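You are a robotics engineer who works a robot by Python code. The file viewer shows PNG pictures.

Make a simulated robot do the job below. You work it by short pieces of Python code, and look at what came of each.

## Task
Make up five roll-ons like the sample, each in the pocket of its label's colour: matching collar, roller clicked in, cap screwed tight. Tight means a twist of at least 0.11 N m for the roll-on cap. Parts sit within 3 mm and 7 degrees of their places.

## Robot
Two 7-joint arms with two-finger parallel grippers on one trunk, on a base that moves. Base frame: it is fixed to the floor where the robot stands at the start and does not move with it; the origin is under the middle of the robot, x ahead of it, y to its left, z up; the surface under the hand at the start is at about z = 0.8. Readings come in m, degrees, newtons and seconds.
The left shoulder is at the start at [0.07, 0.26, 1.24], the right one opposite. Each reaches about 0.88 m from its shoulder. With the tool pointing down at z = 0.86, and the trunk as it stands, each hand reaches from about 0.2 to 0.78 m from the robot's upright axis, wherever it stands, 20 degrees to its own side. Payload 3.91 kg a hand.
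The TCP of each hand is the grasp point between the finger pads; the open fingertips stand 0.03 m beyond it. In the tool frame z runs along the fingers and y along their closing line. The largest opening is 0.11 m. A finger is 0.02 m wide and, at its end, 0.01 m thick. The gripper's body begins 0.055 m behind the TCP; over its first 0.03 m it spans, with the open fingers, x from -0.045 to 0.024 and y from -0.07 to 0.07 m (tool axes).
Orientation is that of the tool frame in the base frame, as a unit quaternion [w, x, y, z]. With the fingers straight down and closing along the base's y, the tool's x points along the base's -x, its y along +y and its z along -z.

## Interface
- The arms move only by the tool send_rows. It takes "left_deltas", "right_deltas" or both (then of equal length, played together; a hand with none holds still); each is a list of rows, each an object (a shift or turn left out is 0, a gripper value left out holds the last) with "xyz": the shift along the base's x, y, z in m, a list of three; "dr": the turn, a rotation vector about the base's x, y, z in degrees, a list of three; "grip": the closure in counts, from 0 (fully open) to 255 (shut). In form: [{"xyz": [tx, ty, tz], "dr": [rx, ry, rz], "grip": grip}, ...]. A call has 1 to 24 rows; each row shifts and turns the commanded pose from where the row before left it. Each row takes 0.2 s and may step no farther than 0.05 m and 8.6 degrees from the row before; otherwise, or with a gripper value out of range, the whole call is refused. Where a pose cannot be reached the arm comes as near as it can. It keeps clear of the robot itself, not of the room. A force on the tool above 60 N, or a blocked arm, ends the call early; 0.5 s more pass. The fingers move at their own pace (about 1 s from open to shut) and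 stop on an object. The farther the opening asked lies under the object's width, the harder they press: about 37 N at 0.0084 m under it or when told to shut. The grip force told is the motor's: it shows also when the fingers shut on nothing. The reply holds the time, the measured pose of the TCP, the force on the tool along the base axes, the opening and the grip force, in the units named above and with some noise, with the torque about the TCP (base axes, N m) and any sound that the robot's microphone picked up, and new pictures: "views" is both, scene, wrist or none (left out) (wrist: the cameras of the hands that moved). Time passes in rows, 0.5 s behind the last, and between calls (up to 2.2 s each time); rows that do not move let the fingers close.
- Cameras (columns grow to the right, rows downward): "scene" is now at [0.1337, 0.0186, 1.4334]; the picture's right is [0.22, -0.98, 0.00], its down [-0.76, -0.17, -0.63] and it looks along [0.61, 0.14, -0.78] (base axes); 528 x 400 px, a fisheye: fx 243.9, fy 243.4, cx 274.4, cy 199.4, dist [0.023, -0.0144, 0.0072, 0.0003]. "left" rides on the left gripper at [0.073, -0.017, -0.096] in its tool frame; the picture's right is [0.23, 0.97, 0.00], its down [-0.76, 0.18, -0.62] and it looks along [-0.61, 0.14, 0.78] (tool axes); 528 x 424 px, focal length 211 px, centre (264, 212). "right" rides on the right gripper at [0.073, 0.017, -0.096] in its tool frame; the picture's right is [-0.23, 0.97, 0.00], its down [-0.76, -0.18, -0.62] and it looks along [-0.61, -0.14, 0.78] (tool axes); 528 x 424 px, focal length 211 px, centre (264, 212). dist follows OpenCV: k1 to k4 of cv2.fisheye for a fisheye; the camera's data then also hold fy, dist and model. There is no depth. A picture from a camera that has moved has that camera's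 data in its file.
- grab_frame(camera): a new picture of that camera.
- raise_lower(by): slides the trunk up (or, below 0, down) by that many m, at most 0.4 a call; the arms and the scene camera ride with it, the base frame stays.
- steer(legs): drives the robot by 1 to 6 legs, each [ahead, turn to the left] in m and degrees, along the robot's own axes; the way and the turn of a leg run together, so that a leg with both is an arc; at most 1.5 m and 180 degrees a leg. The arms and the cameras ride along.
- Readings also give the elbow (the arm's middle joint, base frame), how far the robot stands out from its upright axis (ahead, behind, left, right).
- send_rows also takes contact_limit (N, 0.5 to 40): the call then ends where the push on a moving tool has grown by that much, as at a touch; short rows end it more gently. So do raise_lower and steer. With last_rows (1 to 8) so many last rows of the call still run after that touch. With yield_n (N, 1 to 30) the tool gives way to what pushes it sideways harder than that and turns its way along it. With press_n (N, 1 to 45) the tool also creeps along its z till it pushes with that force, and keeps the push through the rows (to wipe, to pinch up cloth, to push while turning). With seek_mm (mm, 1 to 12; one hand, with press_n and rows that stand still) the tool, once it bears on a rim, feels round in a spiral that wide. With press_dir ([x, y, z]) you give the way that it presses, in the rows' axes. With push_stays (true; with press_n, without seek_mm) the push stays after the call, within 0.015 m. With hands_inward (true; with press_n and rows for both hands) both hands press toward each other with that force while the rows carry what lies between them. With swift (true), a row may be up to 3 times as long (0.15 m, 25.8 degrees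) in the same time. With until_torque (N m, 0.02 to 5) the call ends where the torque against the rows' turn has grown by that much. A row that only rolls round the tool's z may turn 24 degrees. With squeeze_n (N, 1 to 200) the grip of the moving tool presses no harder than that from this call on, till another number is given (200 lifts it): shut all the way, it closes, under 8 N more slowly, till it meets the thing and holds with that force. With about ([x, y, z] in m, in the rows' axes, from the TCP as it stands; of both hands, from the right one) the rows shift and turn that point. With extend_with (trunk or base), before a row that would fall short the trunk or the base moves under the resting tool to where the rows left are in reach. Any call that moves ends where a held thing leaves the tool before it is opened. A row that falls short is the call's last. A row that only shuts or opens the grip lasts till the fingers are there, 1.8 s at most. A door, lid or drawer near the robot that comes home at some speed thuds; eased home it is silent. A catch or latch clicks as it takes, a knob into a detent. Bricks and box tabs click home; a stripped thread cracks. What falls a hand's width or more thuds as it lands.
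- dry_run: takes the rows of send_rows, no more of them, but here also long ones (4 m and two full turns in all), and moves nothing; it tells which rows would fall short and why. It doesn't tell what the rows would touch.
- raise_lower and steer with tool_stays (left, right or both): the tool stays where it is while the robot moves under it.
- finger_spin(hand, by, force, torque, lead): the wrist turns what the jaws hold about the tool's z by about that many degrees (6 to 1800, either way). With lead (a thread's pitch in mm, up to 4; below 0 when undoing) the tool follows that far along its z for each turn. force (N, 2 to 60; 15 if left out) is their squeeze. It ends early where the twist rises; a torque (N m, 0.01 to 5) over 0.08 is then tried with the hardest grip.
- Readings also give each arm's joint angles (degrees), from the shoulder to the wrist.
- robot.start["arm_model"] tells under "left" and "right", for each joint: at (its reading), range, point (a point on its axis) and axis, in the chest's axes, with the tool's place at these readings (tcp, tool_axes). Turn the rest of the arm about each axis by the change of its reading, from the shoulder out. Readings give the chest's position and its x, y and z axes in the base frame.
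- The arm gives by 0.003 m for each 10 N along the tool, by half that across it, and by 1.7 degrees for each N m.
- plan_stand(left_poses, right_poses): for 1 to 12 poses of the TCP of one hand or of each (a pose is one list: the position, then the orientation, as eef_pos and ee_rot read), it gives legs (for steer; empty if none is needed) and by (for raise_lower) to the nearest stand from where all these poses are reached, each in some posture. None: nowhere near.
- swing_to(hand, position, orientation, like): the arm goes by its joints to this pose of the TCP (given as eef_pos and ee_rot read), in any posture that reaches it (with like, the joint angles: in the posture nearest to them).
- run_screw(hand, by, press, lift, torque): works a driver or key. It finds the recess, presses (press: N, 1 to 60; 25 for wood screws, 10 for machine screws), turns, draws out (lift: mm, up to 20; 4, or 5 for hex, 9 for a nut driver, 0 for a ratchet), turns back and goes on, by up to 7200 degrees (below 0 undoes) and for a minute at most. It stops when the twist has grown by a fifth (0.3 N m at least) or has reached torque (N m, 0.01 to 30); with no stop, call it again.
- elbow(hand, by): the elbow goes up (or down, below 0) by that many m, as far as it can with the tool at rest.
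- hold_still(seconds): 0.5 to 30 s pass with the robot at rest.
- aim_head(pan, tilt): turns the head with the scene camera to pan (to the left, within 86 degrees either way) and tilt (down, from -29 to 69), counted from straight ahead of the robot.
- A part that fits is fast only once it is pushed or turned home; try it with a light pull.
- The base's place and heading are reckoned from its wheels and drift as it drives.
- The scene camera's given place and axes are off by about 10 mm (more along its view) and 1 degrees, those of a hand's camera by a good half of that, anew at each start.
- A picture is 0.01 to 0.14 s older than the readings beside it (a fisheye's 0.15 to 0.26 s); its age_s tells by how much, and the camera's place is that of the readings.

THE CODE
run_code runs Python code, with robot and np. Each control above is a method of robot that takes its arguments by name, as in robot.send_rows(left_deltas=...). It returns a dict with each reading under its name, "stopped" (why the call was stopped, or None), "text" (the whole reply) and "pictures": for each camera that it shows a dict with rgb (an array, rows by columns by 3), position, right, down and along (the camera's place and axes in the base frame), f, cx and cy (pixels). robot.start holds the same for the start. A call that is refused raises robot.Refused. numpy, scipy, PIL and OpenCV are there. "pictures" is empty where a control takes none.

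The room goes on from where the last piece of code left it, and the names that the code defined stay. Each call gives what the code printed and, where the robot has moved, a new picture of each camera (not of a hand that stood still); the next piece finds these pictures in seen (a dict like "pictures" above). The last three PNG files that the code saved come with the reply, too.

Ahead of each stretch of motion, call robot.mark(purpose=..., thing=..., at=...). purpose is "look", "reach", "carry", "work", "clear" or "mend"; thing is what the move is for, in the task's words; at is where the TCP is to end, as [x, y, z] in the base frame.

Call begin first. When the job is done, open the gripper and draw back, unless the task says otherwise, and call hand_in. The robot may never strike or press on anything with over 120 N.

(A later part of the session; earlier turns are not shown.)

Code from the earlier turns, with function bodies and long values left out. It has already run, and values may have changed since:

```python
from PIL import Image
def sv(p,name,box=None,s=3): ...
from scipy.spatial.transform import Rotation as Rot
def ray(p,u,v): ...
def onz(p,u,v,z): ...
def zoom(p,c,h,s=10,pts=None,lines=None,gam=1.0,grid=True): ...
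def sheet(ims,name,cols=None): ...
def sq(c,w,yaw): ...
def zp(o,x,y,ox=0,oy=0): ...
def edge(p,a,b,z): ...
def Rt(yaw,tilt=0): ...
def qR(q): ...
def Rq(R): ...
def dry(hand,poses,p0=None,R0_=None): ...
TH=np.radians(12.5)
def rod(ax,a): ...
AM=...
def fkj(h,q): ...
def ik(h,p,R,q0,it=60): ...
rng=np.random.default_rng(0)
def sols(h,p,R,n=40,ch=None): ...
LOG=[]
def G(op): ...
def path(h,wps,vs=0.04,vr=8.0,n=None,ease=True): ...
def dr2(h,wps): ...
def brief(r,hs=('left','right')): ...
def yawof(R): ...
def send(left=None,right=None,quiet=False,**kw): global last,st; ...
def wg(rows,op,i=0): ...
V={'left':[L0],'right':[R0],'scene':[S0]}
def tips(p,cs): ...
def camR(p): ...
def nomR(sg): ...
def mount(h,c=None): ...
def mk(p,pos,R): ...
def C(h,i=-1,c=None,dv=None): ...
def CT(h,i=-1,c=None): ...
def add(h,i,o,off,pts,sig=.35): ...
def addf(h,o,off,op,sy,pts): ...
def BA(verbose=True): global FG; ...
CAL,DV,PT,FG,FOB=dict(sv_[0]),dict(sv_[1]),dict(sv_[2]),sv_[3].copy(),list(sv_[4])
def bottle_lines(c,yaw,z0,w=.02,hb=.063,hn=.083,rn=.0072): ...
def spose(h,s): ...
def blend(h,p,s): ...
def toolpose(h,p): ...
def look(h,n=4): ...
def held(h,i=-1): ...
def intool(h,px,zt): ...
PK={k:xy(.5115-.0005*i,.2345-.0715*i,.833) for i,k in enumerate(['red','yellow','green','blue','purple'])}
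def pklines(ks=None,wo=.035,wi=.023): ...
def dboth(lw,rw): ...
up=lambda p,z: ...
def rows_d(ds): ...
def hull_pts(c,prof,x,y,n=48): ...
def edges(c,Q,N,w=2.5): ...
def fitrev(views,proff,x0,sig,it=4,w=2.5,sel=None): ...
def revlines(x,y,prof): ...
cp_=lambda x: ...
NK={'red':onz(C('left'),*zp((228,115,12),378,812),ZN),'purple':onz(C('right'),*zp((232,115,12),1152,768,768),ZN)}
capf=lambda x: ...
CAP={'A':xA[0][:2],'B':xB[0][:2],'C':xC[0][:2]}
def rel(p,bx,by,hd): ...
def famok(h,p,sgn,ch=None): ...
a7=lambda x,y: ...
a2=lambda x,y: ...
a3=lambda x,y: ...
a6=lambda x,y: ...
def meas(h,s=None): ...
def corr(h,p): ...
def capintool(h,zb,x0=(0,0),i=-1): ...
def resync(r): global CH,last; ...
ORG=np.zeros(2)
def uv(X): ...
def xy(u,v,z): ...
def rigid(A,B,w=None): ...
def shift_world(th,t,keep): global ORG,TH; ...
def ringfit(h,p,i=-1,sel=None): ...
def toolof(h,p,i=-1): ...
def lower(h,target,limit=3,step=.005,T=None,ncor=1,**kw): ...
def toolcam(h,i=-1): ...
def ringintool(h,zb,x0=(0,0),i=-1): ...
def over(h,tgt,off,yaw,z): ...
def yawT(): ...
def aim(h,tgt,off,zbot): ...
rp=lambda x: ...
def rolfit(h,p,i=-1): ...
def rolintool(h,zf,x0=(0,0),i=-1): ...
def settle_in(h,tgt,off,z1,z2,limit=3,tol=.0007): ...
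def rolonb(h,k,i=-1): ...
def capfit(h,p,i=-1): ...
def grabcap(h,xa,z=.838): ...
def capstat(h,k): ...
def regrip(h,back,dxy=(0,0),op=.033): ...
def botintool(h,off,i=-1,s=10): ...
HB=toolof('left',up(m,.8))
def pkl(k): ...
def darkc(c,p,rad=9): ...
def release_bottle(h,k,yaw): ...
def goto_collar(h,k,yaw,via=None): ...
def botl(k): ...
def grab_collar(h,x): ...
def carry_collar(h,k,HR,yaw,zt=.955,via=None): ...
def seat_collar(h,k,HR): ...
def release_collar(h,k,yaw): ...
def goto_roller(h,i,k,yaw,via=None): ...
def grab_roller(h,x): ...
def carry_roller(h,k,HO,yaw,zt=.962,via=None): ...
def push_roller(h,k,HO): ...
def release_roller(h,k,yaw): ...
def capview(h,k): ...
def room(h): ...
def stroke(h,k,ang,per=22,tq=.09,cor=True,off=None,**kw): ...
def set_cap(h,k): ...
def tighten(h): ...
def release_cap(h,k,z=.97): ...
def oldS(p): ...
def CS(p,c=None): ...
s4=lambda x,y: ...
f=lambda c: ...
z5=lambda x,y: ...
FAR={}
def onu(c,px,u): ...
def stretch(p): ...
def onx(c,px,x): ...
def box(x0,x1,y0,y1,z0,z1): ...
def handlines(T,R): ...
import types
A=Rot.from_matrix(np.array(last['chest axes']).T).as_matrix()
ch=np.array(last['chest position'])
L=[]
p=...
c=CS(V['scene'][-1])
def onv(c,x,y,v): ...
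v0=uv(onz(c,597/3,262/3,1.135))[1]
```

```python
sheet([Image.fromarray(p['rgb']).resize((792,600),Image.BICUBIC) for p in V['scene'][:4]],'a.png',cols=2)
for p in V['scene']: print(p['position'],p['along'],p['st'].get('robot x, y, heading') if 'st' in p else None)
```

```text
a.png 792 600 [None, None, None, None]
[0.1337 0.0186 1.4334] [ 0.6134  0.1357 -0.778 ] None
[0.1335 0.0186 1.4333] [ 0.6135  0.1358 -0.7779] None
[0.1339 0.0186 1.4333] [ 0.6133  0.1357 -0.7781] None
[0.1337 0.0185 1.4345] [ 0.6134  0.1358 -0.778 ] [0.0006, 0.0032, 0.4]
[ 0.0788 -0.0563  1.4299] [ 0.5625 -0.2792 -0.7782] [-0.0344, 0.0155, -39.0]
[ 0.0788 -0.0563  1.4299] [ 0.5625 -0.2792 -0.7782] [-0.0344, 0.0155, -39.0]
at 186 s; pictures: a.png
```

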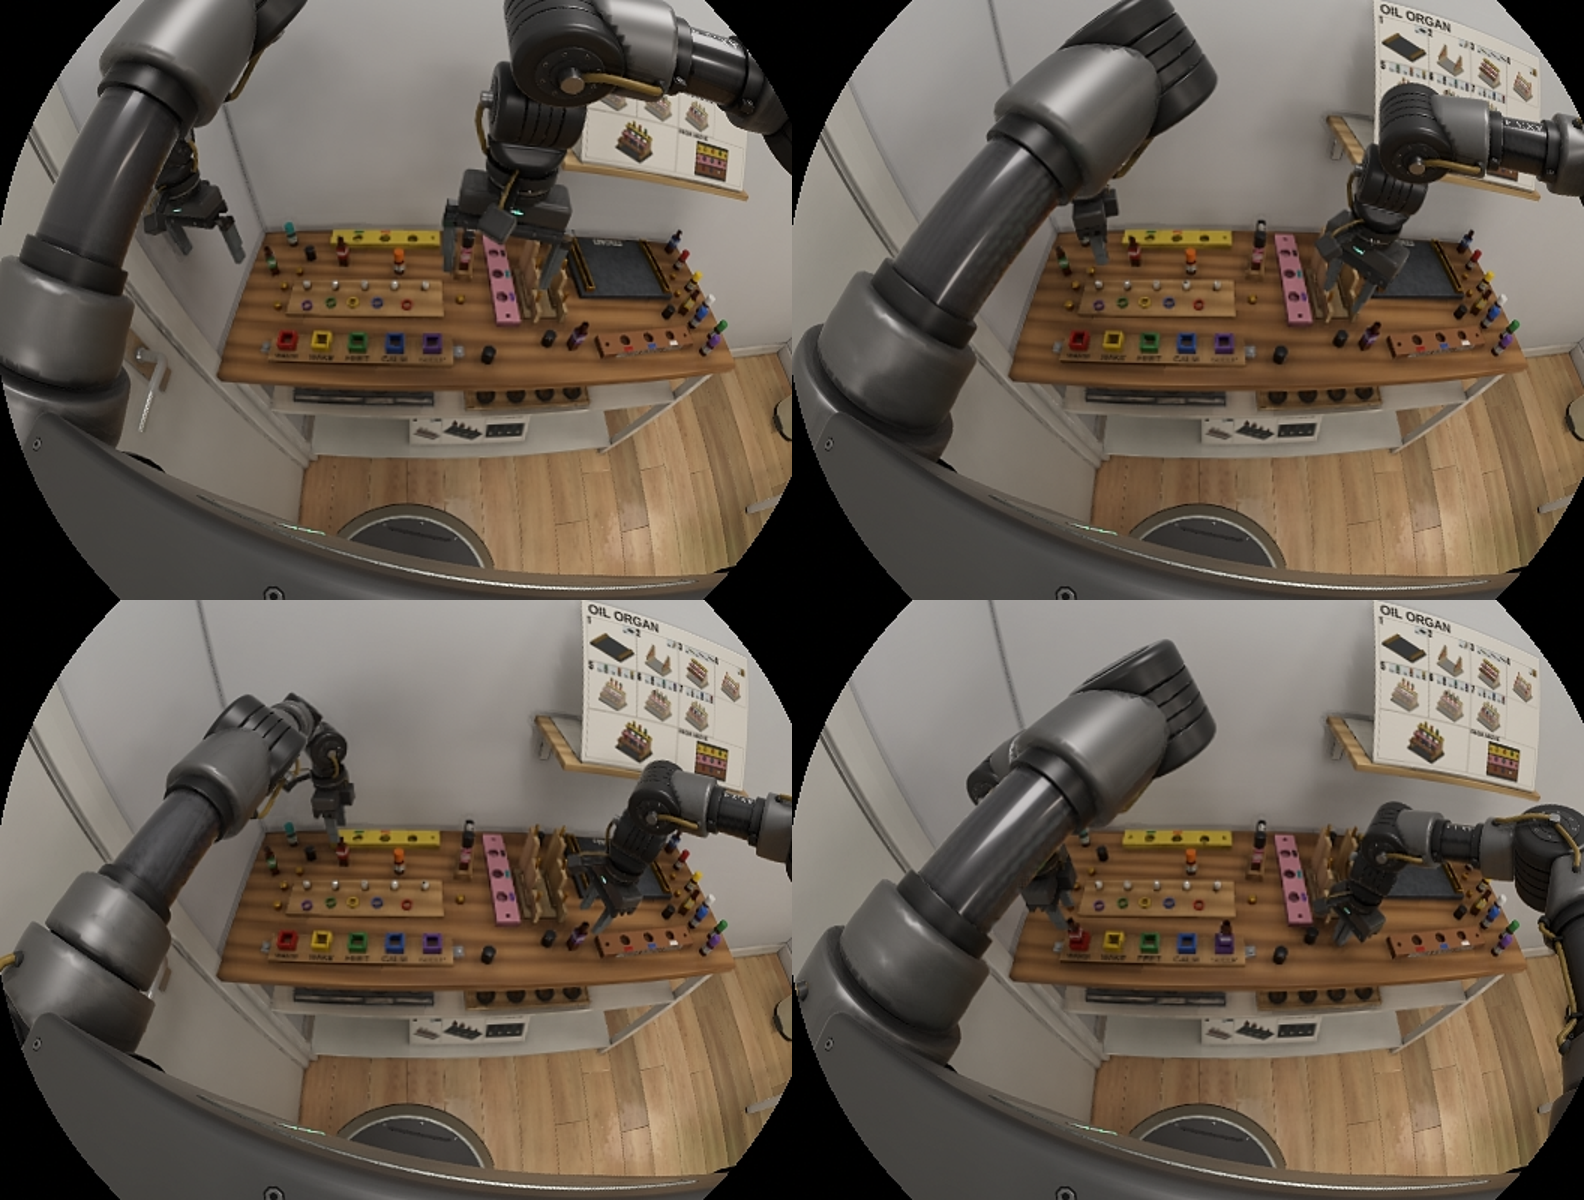

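```python
cc=CS(V['scene'][0])
print('plate',onv(cc,145/1.5,357/1.5,.396),'lever',onv(cc,162/1.5,365/1.5,.34),onv(cc,143/1.5,430/1.5,.34))
# obstacles in table coordinates (u0,u1,v0,v1,z0,z1)
OB={'wall':(.876,2,-3,3,0,3),'lwall':(-2,2,.396,2,0,3),'handle':(.19,.37,.325,.4,.95,1.08),'shelf':(.667,.876,-.757,-.273,1.115,1.135),
 'brk1':(.83,.876,-.328,-.302,1.02,1.12),'brk1b':(.72,.876,-.328,-.302,1.085,1.12),'brk2':(.83,.876,-.728,-.702,1.02,1.12),'brk2b':(.72,.876,-.728,-.702,1.085,1.12),
 'table':(.425,.862,-.82,.385,.0,.8),'plate':(.637,.85,-.681,-.406,.8,.812),'rail1':(.645,.84,-.432,-.408,.8,.826),'rail2':(.645,.84,-.677,-.653,.8,.826),
 'board':(.465,.525,-.69,-.39,.8,.818),'pink':(.563,.831,-.241,-.19,.8,.818),'sample':(.725,.85,-.16,-.11,.8,.93),'orange':(.715,.745,.005,.035,.8,.865),'tray':(.587,.687,-.08,.26,.8,.807)}
for i,v in enumerate((-.277,-.34)):
    OB['pn%d a'%i]=(.567,.63,v-.006,v+.006,.8,.877);OB['pn%d b'%i]=(.63,.696,v-.006,v+.006,.8,.912);OB['pn%d c'%i]=(.696,.762,v-.006,v+.006,.8,.946)
for k,(u,v) in dict(dred=(.756,-.775),dyel=(.677,-.779),dwhite=(.595,-.775),dblue=(.554,-.721),dgreen=(.52,-.78),dpur=(.47,-.73)).items(): OB[k]=(u-.011,u+.011,v-.011,v+.011,.8,.862)
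for k,v in dict(red=.2345,green=.091,purple=-.053).items(): OB['ro '+k]=(.498,.524,v-.013,v+.013,.8,.913)
ON=list(OB);OA=np.array([OB[k] for k in ON]);OLO=OA[:,0::2];OHI=OA[:,1::2]
def grid(x0,x1,y0,y1,z0,z1,n=(3,5,3)): return np.array([[x,y,z] for x in np.linspace(x0,x1,n[0]) for y in np.linspace(y0,y1,n[1]) for z in np.linspace(z0,z1,n[2])])
def handpts(h,op=.034):
    s=1 if h=='right' else -1
    return np.vstack([grid(-.045,.024,-.056,.056,-.10,-.055,(6,9,3)),grid(.06,.096,s*.017-.018,s*.017+.018,-.115,-.082,(3,3,3))]+[grid(-.01,.01,a*op/2,a*(op/2+.01),.005,.03,(2,2,3)) for a in(1,-1)]+[grid(-.01,.01,a*op/2,a*(op/2+.018),-.055,.005,(2,2,6)) for a in(1,-1)])
HP={h:handpts(h) for h in('left','right')}
def W2(S):
    ub,vb,hd,cz=S;return rod(np.array([0,0,1.]),np.radians(hd)),np.array([ub,vb,cz])
def armpts(h,q,S):
    A,t=W2(S);p,R,pts,_=fkj(h,q);pts=pts@A.T+t;p=A@p+t;R=A@R
    L=lambda a,b,n:np.linspace(a,b,n)
    Cc=np.vstack([L(pts[2],pts[3],5),[pts[3]],L(pts[3],pts[4],7),[pts[4]],[pts[5]],L(pts[5],p-R[:,2]*.11,4),HP[h]@R.T+p])
    rr=np.r_[[.055]*5,.075,[.045]*7,.055,.048,[.04]*4,np.zeros(len(HP[h]))]
    nm=['upper']*5+['elbow']+['fore']*7+['J5','J6']+['flange']*4+['hand']*len(HP[h])
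    return Cc,rr,nm,pts
def clear(h,q,S,skip=()):
    Cc,rr,nm,pts=armpts(h,q,S)
    d=np.maximum(OLO[None]-Cc[:,None],Cc[:,None]-OHI[None]);D=np.linalg.norm(np.maximum(d,0),axis=2)+np.minimum(d.max(2),0)-rr[:,None]
    # poster: leaning board
    dn=(.672-Cc[:,0])*.866+(Cc[:,2]-1.135)*.5;dv=np.maximum(-.73-Cc[:,1],Cc[:,1]+.30);dz=1.125-Cc[:,2]
    dp=np.linalg.norm(np.maximum(np.c_[dn,dv,dz],0),axis=1)-rr
    out={k:(D[:,j].min(),nm[D[:,j].argmin()]) for j,k in enumerate(ON) if k not in skip};out['poster']=(dp.min(),nm[dp.argmin()])
    return out
def simu(h,q,S,wps,step=.04,skip=('table','tray'),verbose=True,thr=.025):
    """wps: (name,(u,v,z),yawT,tilt) in table coords"""
    A,t=W2(S);Ar=Rot.from_matrix(A);p0,R0,_,_=fkj(h,q);R0=Rot.from_matrix(R0);res=[]
    for nm,P_,yw,tl in wps:
        p1=A.T@(np.array(P_)-t);R1=Ar.inv()*(Rt(yw,tl) if np.isscalar(yw) else yw)
        n=int(max(1,np.linalg.norm(p1-p0)/step,np.degrees((R1*R0.inv()).magnitude())/12))+1;worst={}
        for a in np.linspace(0,1,n+1)[1:]:
            qq,_=ik(h,p0+(p1-p0)*a,Rot.from_rotvec((R1*R0.inv()).as_rotvec()*a)*R0,q,30)
            if qq is None:
                if verbose: print(nm,'FAIL at %.2f'%a,q.round())
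                return None,res
            q=qq
            for k,x in clear(h,q,S,skip).items():
                if k not in worst or x[0]<worst[k][0]: worst[k]=x
        p0,R0=p1,R1;res.append((nm,q.copy(),worst))
        if verbose: print('%-9s'%nm,q.round().astype(int),'elb',armpts(h,q,S)[3][3].round(2),' '.join('%s:%d(%s)'%(k,x[0]*1e3,x[1]) for k,x in sorted(worst.items(),key=lambda a:a[1][0]) if x[0]<thr))
    return q,res
qR0=np.array(last['right_joint angles']);qL0=np.array(last['left_joint angles'])
for S in [(.11,-.27,20,1.24),(.11,-.25,10,1.24),(.11,-.3,30,1.24),(.11,-.2,5,1.24)]:
    print('=====',S,'shoulder',(W2(S)[0]@[.07,-.26,0]+W2(S)[1]).round(3))
    p,R,_,_=fkj('right',qR0);A,t=W2(S);y0=yawof(Rot.from_matrix(A@R))
    q,_=ik('right',p+[-.08,.03,0],Rot.from_matrix(R),qR0)
    seq=[('purple',(.51,-.053,.93),y0+20,0),('up',(.51,-.053,.98),y0-60,0),('mid',(.55,-.4,.98),-130,0),('ybot',(.599,-.705,.87),180,-12),('lift',(.58,-.69,.97),180,-12),
     ('mid',(.55,-.4,.99),-110,-12),('mid2',(.52,0,1.0),-30,-12),('ypk',(.511,.163,.99),0,-12),('ypk',(.511,.163,.885),0,-12),('up',(.53,.15,.97),-20,0),('ycol',(.618,.113,.84),-20,0),('up',(.6,.11,.97),-20,0),
     ('mid',(.52,-.2,.99),-90,-10),('mid2',(.52,-.6,.96),-170,-35),('bpre',(.72,-.771,.92),180,-40),('bbot',(.806,-.771,.863),180,-40),('blift',(.76,-.74,.93),180,-40)]
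    simu('right',q,S,seq)
```

```text
plate [0.3549 0.396  1.0091] lever [0.3357 0.34   1.0266] [0.2372 0.34   1.0236]
===== (0.11, -0.27, 20, 1.24) shoulder [ 0.265 -0.49   1.24 ]
purple    [ 100  -12 -113   88  -65   10 -144] elb [ 0.57 -0.26  1.29] ro purple:-6(hand)
up        [ 98 -10 -99  88 -79   8 -67] elb [ 0.58 -0.28  1.28] ro purple:0(hand)
mid       [ 97  45 -98 140 -84   1 -25] elb [ 0.62 -0.62  1.27] poster:19(elbow)
ybot      [  81   95 -108  117  -56  -19  -53] elb [ 0.39 -0.85  1.23] dwhite:24(hand)
lift      [ 90 100 -92 130 -81 -10 -41] elb [ 0.36 -0.86  1.24] shelf:21(hand) poster:22(hand)
mid FAIL at 0.50 [ 91.  87. -91. 142. -82.  -9. -41.]
===== (0.11, -0.25, 10, 1.24) shoulder [ 0.224 -0.494  1.24 ]
purple    [  99  -21 -113   81  -65   13 -142] elb [ 0.53 -0.27  1.28] ro purple:-6(hand)
up        [ 97 -19 -98  80 -81   8 -66] elb [ 0.54 -0.29  1.28] ro purple:2(hand)
mid       [ 96  36 -97 131 -84   1 -35] elb [ 0.58 -0.63  1.27] 
ybot      [  80   81 -103  110  -59  -16  -54] elb [ 0.37 -0.84  1.22] dwhite:24(hand)
lift      [ 93  84 -95 122 -80 -10 -43] elb [ 0.36 -0.85  1.24] shelf:21(hand) poster:22(hand)
mid       [ 94  45 -92 136 -78  -4 -59] elb [ 0.55 -0.68  1.26] poster:17(hand) shelf:18(hand)
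mid2      [  99  -23 -101   63  -73   24 -141] elb [ 0.52 -0.26  1.29] 
ypk FAIL at 0.20 [  99.  -23. -101.   63.  -73.   24. -141.]
===== (0.11, -0.3, 30, 1.24) shoulder [ 0.301 -0.49   1.24 ]
purple    [ 100   -5 -114   93  -64    9 -147] elb [ 0.59 -0.25  1.29] ro purple:-4(hand)
up        [  99   -2 -101   93  -78    8  -69] elb [ 0.6  -0.27  1.29] ro purple:1(hand)
mid FAIL at 1.00 [ 120.   36. -135.  144.  -56.   -5.  -19.]
===== (0.11, -0.2, 5, 1.24) shoulder [ 0.202 -0.453  1.24 ]
purple    [  99  -19 -112   87  -66   10 -138] elb [ 0.53 -0.27  1.29] ro purple:-2(hand)
up        [ 97 -17 -98  87 -81   7 -61] elb [ 0.54 -0.28  1.28] ro purple:3(hand)
mid       [ 96  38 -98 128 -84   2 -45] elb [ 0.54 -0.63  1.27] 
ybot      [  81   77 -102  101  -59  -12  -63] elb [ 0.35 -0.8   1.21] dwhite:24(hand)
lift      [ 93  81 -96 112 -78  -8 -54] elb [ 0.33 -0.81  1.24] shelf:21(hand) poster:22(hand)
mid       [ 94  47 -93 132 -77  -2 -70] elb [ 0.5  -0.68  1.26] poster:17(hand) shelf:18(hand)
mid2      [  99  -20 -100   71  -73   22 -141] elb [ 0.53 -0.26  1.29] 
ypk FAIL at 0.20 [  99.  -20. -100.   71.  -73.   22. -141.]
at 186 s; pictures: none, as the robot has not moved
```

```python
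import time,itertools
OB['handle']=(.225,.37,.325,.4,.96,1.06);OA=np.array([OB[k] for k in ON]);OLO=OA[:,0::2];OHI=OA[:,1::2]
rgR=AM['right']['rg']
def trial(S,verbose=False,al=35):
    p,R,_,_=fkj('right',qR0);A,t=W2(S);y0=yawof(Rot.from_matrix(A@R))
    seq=[('purple',(.51,-.053,.93),y0+20,0),('up',(.51,-.053,.97),y0-60,0),('mid',(.54,-.4,.95),-130,-5),('ybot',(.599,-.705,.87),180,-12),('lift',(.58,-.69,.95),180,-12),
     ('mid',(.54,-.4,.95),-110,-12),('mid2',(.56,0,.96),-30,-12),('ypk',(.511,.163,.96),0,-12),('ypk',(.511,.163,.885),0,-12),('up',(.53,.15,.96),-20,0),('ycol',(.618,.113,.84),-20,0),('up',(.6,.11,.96),-20,0),('rol',(.66,.023,.85),-20,0),('up',(.511,.163,.96),-20,0),
     ('mid',(.54,-.2,.97),-90,-10),('mid2',(.56,-.6,.93),-170,-al),('bpre',(.72,-.771,.92),180,-al),('bbot',(.806,-.771,.863),180,-al),('blift',(.76,-.74,.93),180,-al),('mid2',(.56,-.6,.93),-170,-al),('mid',(.56,-.2,.97),-70,-al),('bpk',(.52,.019,.96),0,-al),('bpk',(.52,.019,.875),0,-al)]
    A_,t_=W2(S);q,_=ik('right',p+(A.T@(np.array([.51,-.053,.96])-t)-p)*.5,Rot.from_matrix(R),qR0)
    if q is None: return 0,None
    q,res=simu('right',q,S,seq,step=.08,verbose=verbose)
    return len(res),res
t0=time.time();out=[]
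for S in itertools.product((0,.05,.1),(-.32,-.25,-.18),(15,25,35,45),(1.24,)):
    n,res=trial(S);out.append((n,S))
    if time.time()-t0>50: print('cut');break
for n,S in sorted(out,reverse=True)[:20]: print(n,S,(W2(S)[0]@[.07,-.26,0]+W2(S)[1]).round(3))
print(time.time()-t0)
```

```text
23 (0, -0.18, 35, 1.24) [ 0.206 -0.353  1.24 ]
17 (0, -0.18, 45, 1.24) [ 0.233 -0.314  1.24 ]
10 (0, -0.25, 45, 1.24) [ 0.233 -0.384  1.24 ]
7 (0.1, -0.18, 15, 1.24) [ 0.235 -0.413  1.24 ]
7 (0.1, -0.25, 15, 1.24) [ 0.235 -0.483  1.24 ]
7 (0.05, -0.18, 25, 1.24) [ 0.223 -0.386  1.24 ]
7 (0.05, -0.18, 15, 1.24) [ 0.185 -0.413  1.24 ]
7 (0.05, -0.25, 35, 1.24) [ 0.256 -0.423  1.24 ]
7 (0.05, -0.25, 25, 1.24) [ 0.223 -0.456  1.24 ]
7 (0.05, -0.25, 15, 1.24) [ 0.185 -0.483  1.24 ]
7 (0.05, -0.32, 35, 1.24) [ 0.256 -0.493  1.24 ]
7 (0.05, -0.32, 25, 1.24) [ 0.223 -0.526  1.24 ]
7 (0, -0.18, 25, 1.24) [ 0.173 -0.386  1.24 ]
7 (0, -0.18, 15, 1.24) [ 0.135 -0.413  1.24 ]
7 (0, -0.25, 35, 1.24) [ 0.206 -0.423  1.24 ]
7 (0, -0.25, 25, 1.24) [ 0.173 -0.456  1.24 ]
7 (0, -0.32, 45, 1.24) [ 0.233 -0.454  1.24 ]
7 (0, -0.32, 35, 1.24) [ 0.206 -0.493  1.24 ]
6 (0, -0.25, 15, 1.24) [ 0.135 -0.483  1.24 ]
6 (0, -0.32, 25, 1.24) [ 0.173 -0.526  1.24 ]
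2.5209484100341797
at 186 s; pictures: none, as the robot has not moved
```

```python
def start(S):
    p,R,_,_=fkj('right',qR0);A,t=W2(S);y0=yawof(Rot.from_matrix(A@R));q=qR0
    for a in(.25,.5,.75,1):
        q,_=ik('right',p+(A.T@(np.array([.51,-.053,.96])-t)-p)*a,Rot.from_matrix(R),q)
        if q is None: return None,None
    return q,y0
def seqs(y0,al=35,lam=180):
    a=[('purple',(.51,-.053,.93),y0+20,0),('up',(.51,-.053,.97),y0-60,0),('mid',(.54,-.4,.95),-130,-5),('ybot',(.599,-.705,.87),180,-12),('lift',(.58,-.69,.95),180,-12),
     ('mid',(.54,-.4,.95),-110,-12),('mid2',(.56,0,.96),-30,-12),('ypk',(.511,.163,.96),0,-12),('ypk',(.511,.163,.885),0,-12),('up',(.53,.15,.96),-20,0),('ycol',(.618,.113,.84),-20,0),('up',(.6,.11,.96),-20,0),('rol',(.66,.023,.85),-20,0),('up',(.511,.163,.98),-20,0)]
    d=np.array([np.cos(np.radians(lam)),np.sin(np.radians(lam)),0]);B=np.array([.817,-.771,.863])+d*.011
    b=[('mid',(.54,-.2,.97),-90,-10),('mid2',(.56,-.6,.93),-170,-al),('bpre',B+d*.06+[0,0,.06],lam,-al),('bbot',B,lam,-al),('blift',B+d*.05+[0,0,.07],lam,-al),('mid2',(.56,-.6,.93),-170,-al),('mid',(.56,-.2,.97),-70,-al),('bpk',(.52,.019,.96),0,-al),('bpk',(.52,.019,.875),0,-al),('up',(.54,0,.97),-30,0)]
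    e=[('mid',(.54,-.3,.96),-80,-10),('mid2',(.58,-.48,.92),-110,-45),('epre',(.77,-.45,.885),-110,-50),('E',(.826,-.355,.832),-110,-50),('epost',(.77,-.45,.885),-110,-50),('mid2',(.58,-.48,.92),-110,-50),('mid',(.52,-.25,.96),-60,-50),('bneck',(.52,.015,.95),-20,-50),('bneck',(.52,.015,.92),-20,-50)]
    return a,b,e
t0=time.time();out=[]
for su,sv_,hd,cz in itertools.product((.17,.2,.23),(-.39,-.36,-.33),(28,34,40),(1.14,1.19,1.24)):
    b=np.array([su,sv_,0])-rod(np.array([0,0,1.]),np.radians(hd))@[.07,-.26,0];S=(round(b[0],3),round(b[1],3),hd,cz)
    q,y0=start(S)
    if q is None: continue
    a,bb,e=seqs(y0);q,res=simu('right',q,S,a+bb+e,step=.08,verbose=False)
    Q=np.array([r[1] for r in res]) if res else np.zeros((1,7))
    w=min([(x[0],k,r[0],x[1]) for r in res for k,x in r[2].items() if k in('shelf','poster','wall','brk1','brk2','brk1b','brk2b')] or [(0,)])
    out.append((len(res),S,(su,sv_),'J2min %d J4 %d..%d J5min %d'%(Q[:,1].min(),Q[:,3].min(),Q[:,3].max(),Q[:,4].min()),w))
    if time.time()-t0>80: print('cut');break
for o in sorted(out,key=lambda o:-o[0])[:30]: print(o)
```

```text
(33, (np.float64(-0.003), np.float64(-0.184), 34, 1.19), (0.2, -0.36), 'J2min -15 J4 25..133 J5min -83', (np.float64(-0.01896400752509423), 'poster', 'blift', 'J5'))
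(33, (np.float64(0.016), np.float64(-0.133), 28, 1.19), (0.2, -0.33), 'J2min -13 J4 23..131 J5min -84', (np.float64(-0.02278873225863945), 'poster', 'blift', 'J5'))
(33, (np.float64(0.046), np.float64(-0.163), 28, 1.24), (0.23, -0.36), 'J2min -21 J4 32..137 J5min -82', (np.float64(-0.017261328922828327), 'poster', 'blift', 'J5'))
(33, (np.float64(0.009), np.float64(-0.206), 40, 1.24), (0.23, -0.36), 'J2min -9 J4 30..137 J5min -84', (np.float64(-0.017131380012036727), 'poster', 'blift', 'J5'))
(33, (np.float64(0.027), np.float64(-0.154), 34, 1.24), (0.23, -0.33), 'J2min -7 J4 25..135 J5min -83', (np.float64(-0.02067698817441367), 'poster', 'blift', 'J5'))
(26, (np.float64(0.027), np.float64(-0.184), 34, 1.24), (0.23, -0.36), 'J2min -15 J4 31..137 J5min -83', (np.float64(-0.016922391241565686), 'poster', 'blift', 'J5'))
(26, (np.float64(0.046), np.float64(-0.133), 28, 1.24), (0.23, -0.33), 'J2min -13 J4 28..135 J5min -84', (np.float64(-0.01928901673893079), 'poster', 'blift', 'J5'))
(17, (np.float64(-0.051), np.float64(-0.176), 40, 1.19), (0.17, -0.33), 'J2min -4 J4 31..124 J5min -84', (np.float64(0.0011047523163671621), 'shelf', 'bpre', 'J6'))
(17, (np.float64(0.016), np.float64(-0.133), 28, 1.24), (0.2, -0.33), 'J2min -15 J4 36..129 J5min -82', (np.float64(0.0010818439953927325), 'shelf', 'bpre', 'J6'))
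(17, (np.float64(-0.003), np.float64(-0.154), 34, 1.24), (0.2, -0.33), 'J2min -9 J4 35..129 J5min -83', (np.float64(0.0010747459241901847), 'shelf', 'bpre', 'J6'))
(17, (np.float64(-0.021), np.float64(-0.176), 40, 1.24), (0.2, -0.33), 'J2min -3 J4 34..128 J5min -84', (np.float64(0.0010756550117073174), 'shelf', 'bpre', 'J6'))
(17, (np.float64(0.009), np.float64(-0.176), 40, 1.24), (0.23, -0.33), 'J2min -1 J4 45..135 J5min -84', (np.float64(0.0010961431276261188), 'shelf', 'bpre', 'J6'))
(15, (np.float64(0.046), np.float64(-0.163), 28, 1.19), (0.23, -0.36), 'J2min -19 J4 39..140 J5min -84', (np.float64(0.010209204065235206), 'shelf', 'mid2', 'elbow'))
(15, (np.float64(0.027), np.float64(-0.154), 34, 1.19), (0.23, -0.33), 'J2min -5 J4 50..138 J5min -84', (np.float64(0.012355441883641335), 'shelf', 'mid2', 'elbow'))
(10, (np.float64(-0.014), np.float64(-0.133), 28, 1.24), (0.17, -0.33), 'J2min -17 J4 38..122 J5min -79', (np.float64(0.03671109771195048), 'shelf', 'lift', 'hand'))
(10, (np.float64(-0.033), np.float64(-0.154), 34, 1.24), (0.17, -0.33), 'J2min -12 J4 38..122 J5min -82', (np.float64(0.036691811434196295), 'shelf', 'lift', 'hand'))
(10, (np.float64(-0.051), np.float64(-0.176), 40, 1.24), (0.17, -0.33), 'J2min -5 J4 38..121 J5min -84', (np.float64(0.03669354341666763), 'shelf', 'lift', 'hand'))
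(10, (np.float64(0.016), np.float64(-0.163), 28, 1.24), (0.2, -0.36), 'J2min -23 J4 35..130 J5min -80', (np.float64(0.036710319811583736), 'shelf', 'lift', 'hand'))
(10, (np.float64(-0.003), np.float64(-0.184), 34, 1.24), (0.2, -0.36), 'J2min -17 J4 32..130 J5min -83', (np.float64(0.0367052848630715), 'shelf', 'lift', 'hand'))
(10, (np.float64(-0.021), np.float64(-0.206), 40, 1.24), (0.2, -0.36), 'J2min -11 J4 31..130 J5min -83', (np.float64(0.03672835588534593), 'shelf', 'lift', 'hand'))
(8, (np.float64(-0.014), np.float64(-0.163), 28, 1.19), (0.17, -0.36), 'J2min -23 J4 34..125 J5min -84', (np.float64(0.03662492926676153), 'shelf', 'lift', 'hand'))
(8, (np.float64(-0.014), np.float64(-0.163), 28, 1.24), (0.17, -0.36), 'J2min -23 J4 33..123 J5min -78', (np.float64(0.036717188823256364), 'shelf', 'lift', 'hand'))
(8, (np.float64(-0.033), np.float64(-0.184), 34, 1.19), (0.17, -0.36), 'J2min -17 J4 33..125 J5min -84', (np.float64(0.03672932572522182), 'shelf', 'lift', 'hand'))
(8, (np.float64(-0.033), np.float64(-0.184), 34, 1.24), (0.17, -0.36), 'J2min -17 J4 30..123 J5min -81', (np.float64(0.03670149814249004), 'shelf', 'lift', 'hand'))
(8, (np.float64(0.027), np.float64(-0.214), 34, 1.24), (0.23, -0.39), 'J2min -22 J4 32..138 J5min -83', (np.float64(0.036709185824612085), 'shelf', 'lift', 'hand'))
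(8, (np.float64(0.009), np.float64(-0.236), 40, 1.24), (0.23, -0.39), 'J2min -16 J4 31..138 J5min -83', (np.float64(0.036728126090881046), 'shelf', 'lift', 'hand'))
(7, (np.float64(-0.014), np.float64(-0.193), 28, 1.19), (0.17, -0.39), 'J2min 10 J4 66..126 J5min -84', (np.float64(0.036725338103503376), 'shelf', 'lift', 'hand'))
(7, (np.float64(-0.014), np.float64(-0.193), 28, 1.24), (0.17, -0.39), 'J2min 9 J4 69..124 J5min -77', (np.float64(0.036721288577503494), 'shelf', 'lift', 'hand'))
(7, (np.float64(-0.033), np.float64(-0.214), 34, 1.19), (0.17, -0.39), 'J2min 16 J4 65..126 J5min -84', (np.float64(0.03672917080005016), 'shelf', 'lift', 'hand'))
(7, (np.float64(-0.033), np.float64(-0.214), 34, 1.24), (0.17, -0.39), 'J2min 15 J4 69..124 J5min -79', (np.float64(0.03670857229548198), 'shelf', 'lift', 'hand'))
at 186 s; pictures: none, as the robot has not moved
```

```python
def leanT(P,lam,al,zc):
    """TCP (table coords) for a leaning grasp whose lowest fingertip corner is on the axis P at height zc"""
    a=np.radians(al);d=np.array([np.cos(np.radians(lam)),np.sin(np.radians(lam))]);o=.03*np.sin(a)-.01*np.cos(a)
    return np.r_[np.array(P[:2])+d*o,zc+.03*np.cos(a)+.01*np.sin(a)]
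def null(h,S,P,yw,tl,n=40,skip=('table','tray'),show=6):
    A,t=W2(S);p=A.T@(np.array(P)-t);R=Rot.from_matrix(A).inv()*Rt(yw,tl);rg=AM[h]['rg'];out=[]
    for _ in range(n):
        q0=rng.uniform(rg[:,0],rg[:,1]);q0[2]=rng.uniform(-147,0);q,_=ik(h,p,R,q0,40)
        if q is None or q[2]>10: continue
        c=clear(h,q,S,skip);w=sorted(c.items(),key=lambda a:a[1][0])[:3];out.append((q,armpts(h,q,S)[3][3],w))
    out.sort(key=lambda o:o[1][2])
    for i in sorted(set(np.linspace(0,len(out)-1,show).round().astype(int))) if out else []:
        q,e,w=out[i];print('   ',q.round().astype(int),'elb',e.round(2),' '.join('%s:%d(%s)'%(k,x[0]*1e3,x[1]) for k,x in w))
S=(.03,-.18,33,1.24)
for lam in(140,180,220):
    print('blue bottle lam',lam);null('right',S,leanT((.817,-.771),lam,50,.844),lam,-50,show=4)
for lam in(0,180):
    print('blue pocket lam',lam);null('right',S,leanT((.51,.019),lam,50,.856),lam,-50,show=4)
for lam in(-100,-115,-130):
    print('cap E lam',lam);null('right',S,leanT((.83,-.343),lam,50,.808),lam,-50,show=4)
for lam in(-45,-20,0,30,-135,180):
    print('blue neck lam',lam);null('right',S,leanT((.51,.019),lam,50,.897),lam,-50,show=3)
```

```text
blue bottle lam 140
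    [ 170  128 -145   67  -19  -50 -112] elb [ 0.39 -0.63  1.02] dred:8(hand) dyel:29(hand) wall:31(hand)
    [ 12  86 -51  66 -22 -30 -40] elb [ 0.46 -0.66  1.19] poster:2(fore) shelf:3(J5) dred:8(hand)
    [  75   86 -122   67  -20  -28  -32] elb [ 0.48 -0.65  1.21] poster:-2(fore) shelf:0(J5) dred:8(hand)
    [  95   84 -147   67  -19  -27  -27] elb [ 0.48 -0.64  1.22] poster:-5(fore) shelf:0(J5) dred:8(hand)
blue bottle lam 180
    [ 170  123 -128   45  -47  -14 -145] elb [ 0.4  -0.64  1.05] dred:18(hand) dyel:34(hand) wall:46(hand)
    [-43  82  -4  55   5  11 -73] elb [ 0.42 -0.68  1.18] dred:18(hand) dyel:34(hand) poster:37(J5)
    [  2  88 -67  53  19   8 -57] elb [ 0.45 -0.67  1.2 ] dred:18(hand) dyel:34(hand) poster:38(fore)
    [  71   86 -147   52   26    6  -47] elb [ 0.46 -0.66  1.2 ] dred:18(hand) dyel:34(hand) poster:36(fore)
blue bottle lam 220
blue pocket lam 0
    [  71    4 -142   24   81  102  -64] elb [ 0.53 -0.18  1.09] ro purple:23(hand) ro green:24(hand) sample:29(J5)
    [  83   -3 -138   36  -72   81  157] elb [ 0.52 -0.13  1.17] ro purple:23(hand) ro green:24(hand) orange:94(flange)
    [  90    6 -143   58  -25   74 -160] elb [ 0.56 -0.17  1.22] ro purple:23(hand) ro green:24(hand) shelf:93(elbow)
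    [  91    6 -147   59  -12   74 -150] elb [ 0.56 -0.17  1.22] ro green:23(hand) ro purple:24(hand) shelf:92(elbow)
blue pocket lam 180
cap E lam -100
    [  49   45 -120    2   60   65  -56] elb [ 0.54 -0.46  1.04] wall:-1(hand) rail1:9(hand) plate:23(hand)
    [  51   47 -127    7   62   59  -55] elb [ 0.54 -0.47  1.05] wall:-1(hand) rail1:9(hand) plate:23(hand)
    [  55   58  -76   38  -43   47 -149] elb [ 0.56 -0.51  1.12] poster:-5(fore) shelf:-3(fore) wall:-1(hand)
    [  69   60 -129   46   22   49  -95] elb [ 0.56 -0.52  1.15] poster:-6(fore) wall:-1(hand) shelf:3(fore)
cap E lam -115
    [  27   52   -4   49  -66    3 -161] elb [ 0.5  -0.53  1.04] rail1:9(hand) pn1 c:12(hand) wall:13(hand)
    [  36   66  -53   61  -32   25 -130] elb [ 0.51 -0.58  1.11] rail1:9(hand) pn1 c:12(hand) wall:13(hand)
    [  74   66 -129   64   14   28  -95] elb [ 0.55 -0.55  1.17] poster:-5(fore) shelf:1(fore) rail1:9(hand)
    [  80   62 -147   62   28   26  -84] elb [ 0.56 -0.53  1.18] poster:-9(fore) shelf:-5(fore) rail1:9(hand)
cap E lam -130
    [  13   49    5   70  -54   -9 -142] elb [ 0.46 -0.56  1.01] pn1 c:-2(hand) rail1:9(hand) wall:17(hand)
    [  33   71  -60   76  -15    8 -110] elb [ 0.5  -0.6   1.12] pn1 c:-2(hand) rail1:9(hand) wall:17(hand)
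    [  81   68 -137   76   16    8  -86] elb [ 0.55 -0.56  1.19] poster:-3(fore) pn1 c:-2(hand) rail1:9(hand)
    [  85   65 -147   75   21    7  -81] elb [ 0.56 -0.55  1.2 ] poster:-7(fore) pn1 c:-2(hand) shelf:5(fore)
blue neck lam -45
    [  53   29  -47   85  -82    9 -149] elb [ 0.56 -0.34  1.05] poster:15(elbow) ro purple:16(hand) ro green:30(hand)
    [  95   32 -131   95   -9   31 -118] elb [ 0.61 -0.33  1.25] ro purple:16(hand) shelf:26(fore) ro green:30(hand)
    [ 101   26 -147   95    9   31 -110] elb [ 0.6  -0.3   1.28] ro purple:16(hand) ro green:30(hand) shelf:43(fore)
blue neck lam -20
    [  78   22  -91   66  -74   42 -172] elb [ 0.59 -0.26  1.17] shelf:9(elbow) ro purple:18(hand) poster:19(elbow)
    [  97   19 -141   78   -5   57 -130] elb [ 0.59 -0.25  1.26] ro purple:18(hand) ro green:29(hand) poster:66(elbow)
    [  98   17 -146   78    3   57 -125] elb [ 0.59 -0.24  1.27] ro purple:18(hand) ro green:29(hand) poster:73(elbow)
blue neck lam 0
    [  88   -1 -133   40  -80   79  154] elb [ 0.53 -0.13  1.2 ] ro purple:24(hand) ro green:24(hand) sample:120(hand)
    [  93    7 -136   60  -43   74 -171] elb [ 0.56 -0.18  1.24] ro purple:24(hand) ro green:24(hand) shelf:101(elbow)
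    [  96    8 -147   65   -9   74 -145] elb [ 0.57 -0.18  1.26] ro green:24(hand) ro purple:24(hand) shelf:106(elbow)
blue neck lam 30
blue neck lam -135
    [ 14  -2 -11 126 -81 -89 -99] elb [ 0.32 -0.28  0.88] ro purple:16(hand) ro green:30(hand) board:117(elbow)
    [  59   27 -110  126   64  -88 -144] elb [ 0.56 -0.32  1.05] ro purple:16(hand) poster:17(elbow) ro green:30(hand)
    [ 105  -10 -147  126  -59  -63   37] elb [ 0.49 -0.09  1.31] ro purple:16(hand) ro green:30(hand) pink:169(hand)
blue neck lam 180
at 186 s; pictures: none, as the robot has not moved
```

```python
def dvec(l): return np.array([np.cos(np.radians(l)),np.sin(np.radians(l)),0])
def seq2(lam=180,al=50,le=-115):
    B=leanT((.817,-.771),lam,al,.844);d=dvec(lam);Pk=leanT((.51,.019),0,al,.856);E=leanT((.83,-.343),le,al,.81);N=leanT((.51,.019),-30,al,.899)
    b=[('mid',(.54,-.2,.97),-80,-10),('mid2',(.6,-.55,.93),-160,-al),('bpre',B+d*.05+[0,0,.05],lam,-al),('bbot',B,lam,-al),('blift',B+[0,.0,.03],lam,-al),('bout',(.74,-.69,.91),lam,-al),('mid2',(.6,-.55,.93),-160,-al),('mid',(.55,-.2,.97),-70,-al),('bpk',Pk+[0,0,.1],0,-al),('bpk',Pk,0,-al),('up',(.56,0.02,.97),-20,-10),
       ('bcol',(.618,.061,.84),-30,0),('up',(.51,.019,.97),-30,0),('rol',(.66,-.043,.85),-30,0),('up',(.51,.019,.97),-30,0)]
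    e=[('mid',(.54,-.3,.96),-80,-20),('mid2',(.6,-.46,.92),le,-al),('epre',E+dvec(le)*.07+[0,0,.05],le,-al),('E',E,le,-al),('epost',E+dvec(le)*.07+[0,0,.05],le,-al),('mid2',(.6,-.46,.92),le,-al),('mid',(.52,-.25,.97),-60,-al),('bneck',N+[0,0,.04],-30,-al),('bneck',N,-30,-al),('vert',(.51,.019,.93),-30,0),('vert2',(.51,.019,.93),-180,0)]
    return b+e
S=(.0,-.18,33,1.24);print((W2(S)[0]@[.07,-.26,0]+W2(S)[1]).round(3))
q,y0=start(S);a,_,_=seqs(y0);q1,res=simu('right',q,S,a)
for cz in(1.16,1.10):
    print('--- cz',cz);S2=S[:3]+(cz,);p,R,_,_=fkj('right',q1);q=q1
    for f_ in(.33,.66,1): q,_=ik('right',p+[0,0,(S[3]-cz)*f_],Rot.from_matrix(R),q)
    simu('right',q,S2,seq2())
```

```text
[ 0.2  -0.36  1.24]
purple    [ 103   21 -121  106  -62    4 -161] elb [ 0.56 -0.26  1.3 ] ro purple:2(hand)
up        [ 103   23 -111  107  -71    6  -82] elb [ 0.56 -0.27  1.31] ro purple:0(hand)
mid       [ 110   85 -118  131  -78   -6  -62] elb [ 0.46 -0.64  1.25] 
ybot      [ 111  111 -122   84  -65   -7  -84] elb [ 0.32 -0.72  1.19] dwhite:24(hand) dblue:24(hand)
lift      [ 107  114 -102   94  -83   -9  -78] elb [ 0.29 -0.73  1.2 ] dblue:24(hand)
mid       [ 108   91 -115  130  -73   -5  -89] elb [ 0.43 -0.66  1.23] 
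mid2      [ 101   21 -115   85  -62   21 -141] elb [ 0.56 -0.25  1.29] ro purple:19(hand)
ypk       [  98  -16 -135   40  -59   52 -172] elb [ 0.43 -0.06  1.27] ro green:15(hand)
ypk       [  89  -19 -141   32  -53   52 -171] elb [ 0.42 -0.05  1.21] ro red:23(hand) ro green:23(hand)
up        [  97  -12 -119   46  -72   26 -157] elb [ 0.45 -0.08  1.27] ro green:16(hand)
ycol FAIL at 1.00 [  85.  -15. -137.   25.  -62.   38. -165.]
--- cz 1.16
Traceback (most recent call last):
  File "code99", line 11, in <module>
    print('--- cz',cz);S2=S[:3]+(cz,);p,R,_,_=fkj('right',q1);q=q1
                                              ~~~^^^^^^^^^^^^
  File "code8", line 14, in fkj
    M=rod(m['ax'][i],np.radians(q[i]-m['at'][i])); t=t+R@(m['pt'][i]-M@m['pt'][i]);R=R@M
                                ~^^^
TypeError: 'NoneType' object is not subscriptable
at 186 s; pictures: none, as the robot has not moved
```

```python
def ik(h,p,R,q0,it=60):
    q=np.array(q0,float);rg=AM[h]['rg']+np.array([[1,-1]]);Rm=R.as_matrix();W=np.array([1,1,1,.3,.3,.3])
    for _ in range(it):
        pp,RR,pts,J=fkj(h,q);e=np.r_[p-pp,Rot.from_matrix(Rm@RR.T).as_rotvec()]*W
        if np.linalg.norm(e)<2e-4:return q,pts
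        J=J*W[:,None]
        for _ in range(3):
            dq=J.T@np.linalg.solve(J@J.T+3e-5*np.eye(6),e)
            lim=((q<=rg[:,0]+1e-6)&(dq<-1e-9))|((q>=rg[:,1]-1e-6)&(dq>1e-9))
            if not lim.any(): break
            J[:,lim]=0
        dq=np.degrees(dq);dq*=min(1,20/max(1e-9,np.abs(dq).max()));q=np.clip(q+dq,rg[:,0],rg[:,1])
    return None,None
def mkS(su,sv_,hd,cz):
    b=np.array([su,sv_,0])-rod(np.array([0,0,1.]),np.radians(hd))@[.07,-.26,0];return (round(float(b[0]),3),round(float(b[1]),3),hd,cz)
t0=time.time();out=[]
for su,sv_,hd,cz in itertools.product((.19,.21,.23),(-.37,-.35),(32,38),(1.10,1.14,1.18)):
    S=mkS(su,sv_,hd,cz);q,y0=start(S)
    if q is None: continue
    a,_,_=seqs(y0);q,res=simu('right',q,S,a+seq2(),step=.06,verbose=False)
    Q=np.array([r[1] for r in res]) if res else np.zeros((1,7))
    w=min([(round(float(x[0]),3),k,r[0],x[1]) for r in res for k,x in r[2].items() if k in('shelf','poster','brk1','brk2','brk1b','brk2b')] or [(0,)])
    out.append((len(res),S,(su,sv_),'J2min %d J4 %d..%d J5min %d'%(Q[:,1].min(),Q[:,3].min(),Q[:,3].max(),Q[:,4].min()),w))
    if time.time()-t0>80: print('cut');break
print(len(a+seq2()))
for o in sorted(out,key=lambda o:-o[0])[:36]: print(o)
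```

```text
40
(6, (-0.007, -0.167, 32, 1.18), (0.19, -0.35), 'J2min 22 J4 89..130 J5min -82', (0.037, 'shelf', 'lift', 'hand'))
(6, (-0.025, -0.188, 38, 1.18), (0.19, -0.35), 'J2min 28 J4 89..130 J5min -82', (0.037, 'shelf', 'lift', 'hand'))
(6, (0.013, -0.187, 32, 1.18), (0.21, -0.37), 'J2min 19 J4 97..136 J5min -82', (0.037, 'shelf', 'lift', 'hand'))
(6, (-0.005, -0.188, 38, 1.18), (0.21, -0.35), 'J2min 27 J4 93..135 J5min -82', (0.037, 'shelf', 'lift', 'hand'))
(6, (0.015, -0.188, 38, 1.18), (0.23, -0.35), 'J2min 26 J4 97..140 J5min -80', (0.037, 'shelf', 'lift', 'hand'))
(3, (-0.007, -0.187, 32, 1.14), (0.19, -0.37), 'J2min 20 J4 104..131 J5min -82', (0.054, 'poster', 'mid', 'hand'))
(3, (-0.007, -0.187, 32, 1.18), (0.19, -0.37), 'J2min 19 J4 104..131 J5min -82', (0.054, 'poster', 'mid', 'hand'))
(3, (0.013, -0.187, 32, 1.14), (0.21, -0.37), 'J2min 19 J4 108..136 J5min -82', (0.054, 'poster', 'mid', 'hand'))
(3, (0.033, -0.187, 32, 1.18), (0.23, -0.37), 'J2min 18 J4 111..140 J5min -83', (0.053, 'poster', 'mid', 'hand'))
(2, (-0.007, -0.187, 32, 1.1), (0.19, -0.37), 'J2min 20 J4 103..105 J5min -78', (0.111, 'shelf', 'purple', 'elbow'))
(2, (-0.025, -0.208, 38, 1.1), (0.19, -0.37), 'J2min 26 J4 103..105 J5min -78', (0.11, 'shelf', 'purple', 'elbow'))
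(2, (-0.025, -0.208, 38, 1.14), (0.19, -0.37), 'J2min 25 J4 104..105 J5min -76', (0.112, 'poster', 'up', 'elbow'))
(2, (-0.025, -0.208, 38, 1.18), (0.19, -0.37), 'J2min 25 J4 105..105 J5min -74', (0.114, 'poster', 'up', 'elbow'))
(2, (-0.007, -0.167, 32, 1.1), (0.19, -0.35), 'J2min 23 J4 107..109 J5min -78', (0.108, 'shelf', 'purple', 'elbow'))
(2, (-0.007, -0.167, 32, 1.14), (0.19, -0.35), 'J2min 23 J4 108..109 J5min -75', (0.11, 'poster', 'purple', 'elbow'))
(2, (-0.025, -0.188, 38, 1.1), (0.19, -0.35), 'J2min 28 J4 107..109 J5min -78', (0.106, 'shelf', 'purple', 'elbow'))
(2, (-0.025, -0.188, 38, 1.14), (0.19, -0.35), 'J2min 28 J4 108..109 J5min -75', (0.109, 'poster', 'purple', 'elbow'))
(2, (0.013, -0.187, 32, 1.1), (0.21, -0.37), 'J2min 20 J4 107..109 J5min -77', (0.097, 'poster', 'purple', 'elbow'))
(2, (-0.005, -0.208, 38, 1.1), (0.21, -0.37), 'J2min 25 J4 107..109 J5min -78', (0.096, 'poster', 'purple', 'elbow'))
(2, (-0.005, -0.208, 38, 1.14), (0.21, -0.37), 'J2min 25 J4 108..109 J5min -75', (0.097, 'poster', 'purple', 'elbow'))
(2, (-0.005, -0.208, 38, 1.18), (0.21, -0.37), 'J2min 24 J4 108..108 J5min -73', (0.099, 'poster', 'up', 'elbow'))
(2, (0.013, -0.167, 32, 1.1), (0.21, -0.35), 'J2min 23 J4 111..112 J5min -77', (0.094, 'poster', 'purple', 'elbow'))
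(2, (0.013, -0.167, 32, 1.14), (0.21, -0.35), 'J2min 22 J4 112..112 J5min -75', (0.094, 'poster', 'purple', 'elbow'))
(2, (0.013, -0.167, 32, 1.18), (0.21, -0.35), 'J2min 21 J4 112..112 J5min -73', (0.096, 'poster', 'purple', 'elbow'))
(2, (-0.005, -0.188, 38, 1.1), (0.21, -0.35), 'J2min 28 J4 111..112 J5min -77', (0.092, 'poster', 'purple', 'elbow'))
(2, (-0.005, -0.188, 38, 1.14), (0.21, -0.35), 'J2min 28 J4 112..112 J5min -75', (0.093, 'poster', 'purple', 'elbow'))
(2, (0.033, -0.187, 32, 1.1), (0.23, -0.37), 'J2min 19 J4 110..112 J5min -77', (0.082, 'poster', 'purple', 'elbow'))
(2, (0.033, -0.187, 32, 1.14), (0.23, -0.37), 'J2min 19 J4 111..112 J5min -75', (0.083, 'poster', 'purple', 'elbow'))
(2, (0.015, -0.208, 38, 1.1), (0.23, -0.37), 'J2min 24 J4 110..112 J5min -77', (0.081, 'poster', 'purple', 'elbow'))
(2, (0.015, -0.208, 38, 1.14), (0.23, -0.37), 'J2min 24 J4 112..112 J5min -75', (0.082, 'poster', 'purple', 'elbow'))
(2, (0.015, -0.208, 38, 1.18), (0.23, -0.37), 'J2min 24 J4 112..112 J5min -73', (0.085, 'poster', 'up', 'elbow'))
(2, (0.033, -0.167, 32, 1.1), (0.23, -0.35), 'J2min 22 J4 114..116 J5min -76', (0.079, 'poster', 'purple', 'elbow'))
(2, (0.033, -0.167, 32, 1.14), (0.23, -0.35), 'J2min 21 J4 115..116 J5min -74', (0.079, 'poster', 'purple', 'elbow'))
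(2, (0.033, -0.167, 32, 1.18), (0.23, -0.35), 'J2min 21 J4 115..115 J5min -72', (0.082, 'poster', 'purple', 'elbow'))
(2, (0.015, -0.188, 38, 1.1), (0.23, -0.35), 'J2min 27 J4 114..116 J5min -76', (0.077, 'poster', 'purple', 'elbow'))
(2, (0.015, -0.188, 38, 1.14), (0.23, -0.35), 'J2min 27 J4 115..116 J5min -74', (0.078, 'poster', 'purple', 'elbow'))
at 186 s; pictures: none, as the robot has not moved
```

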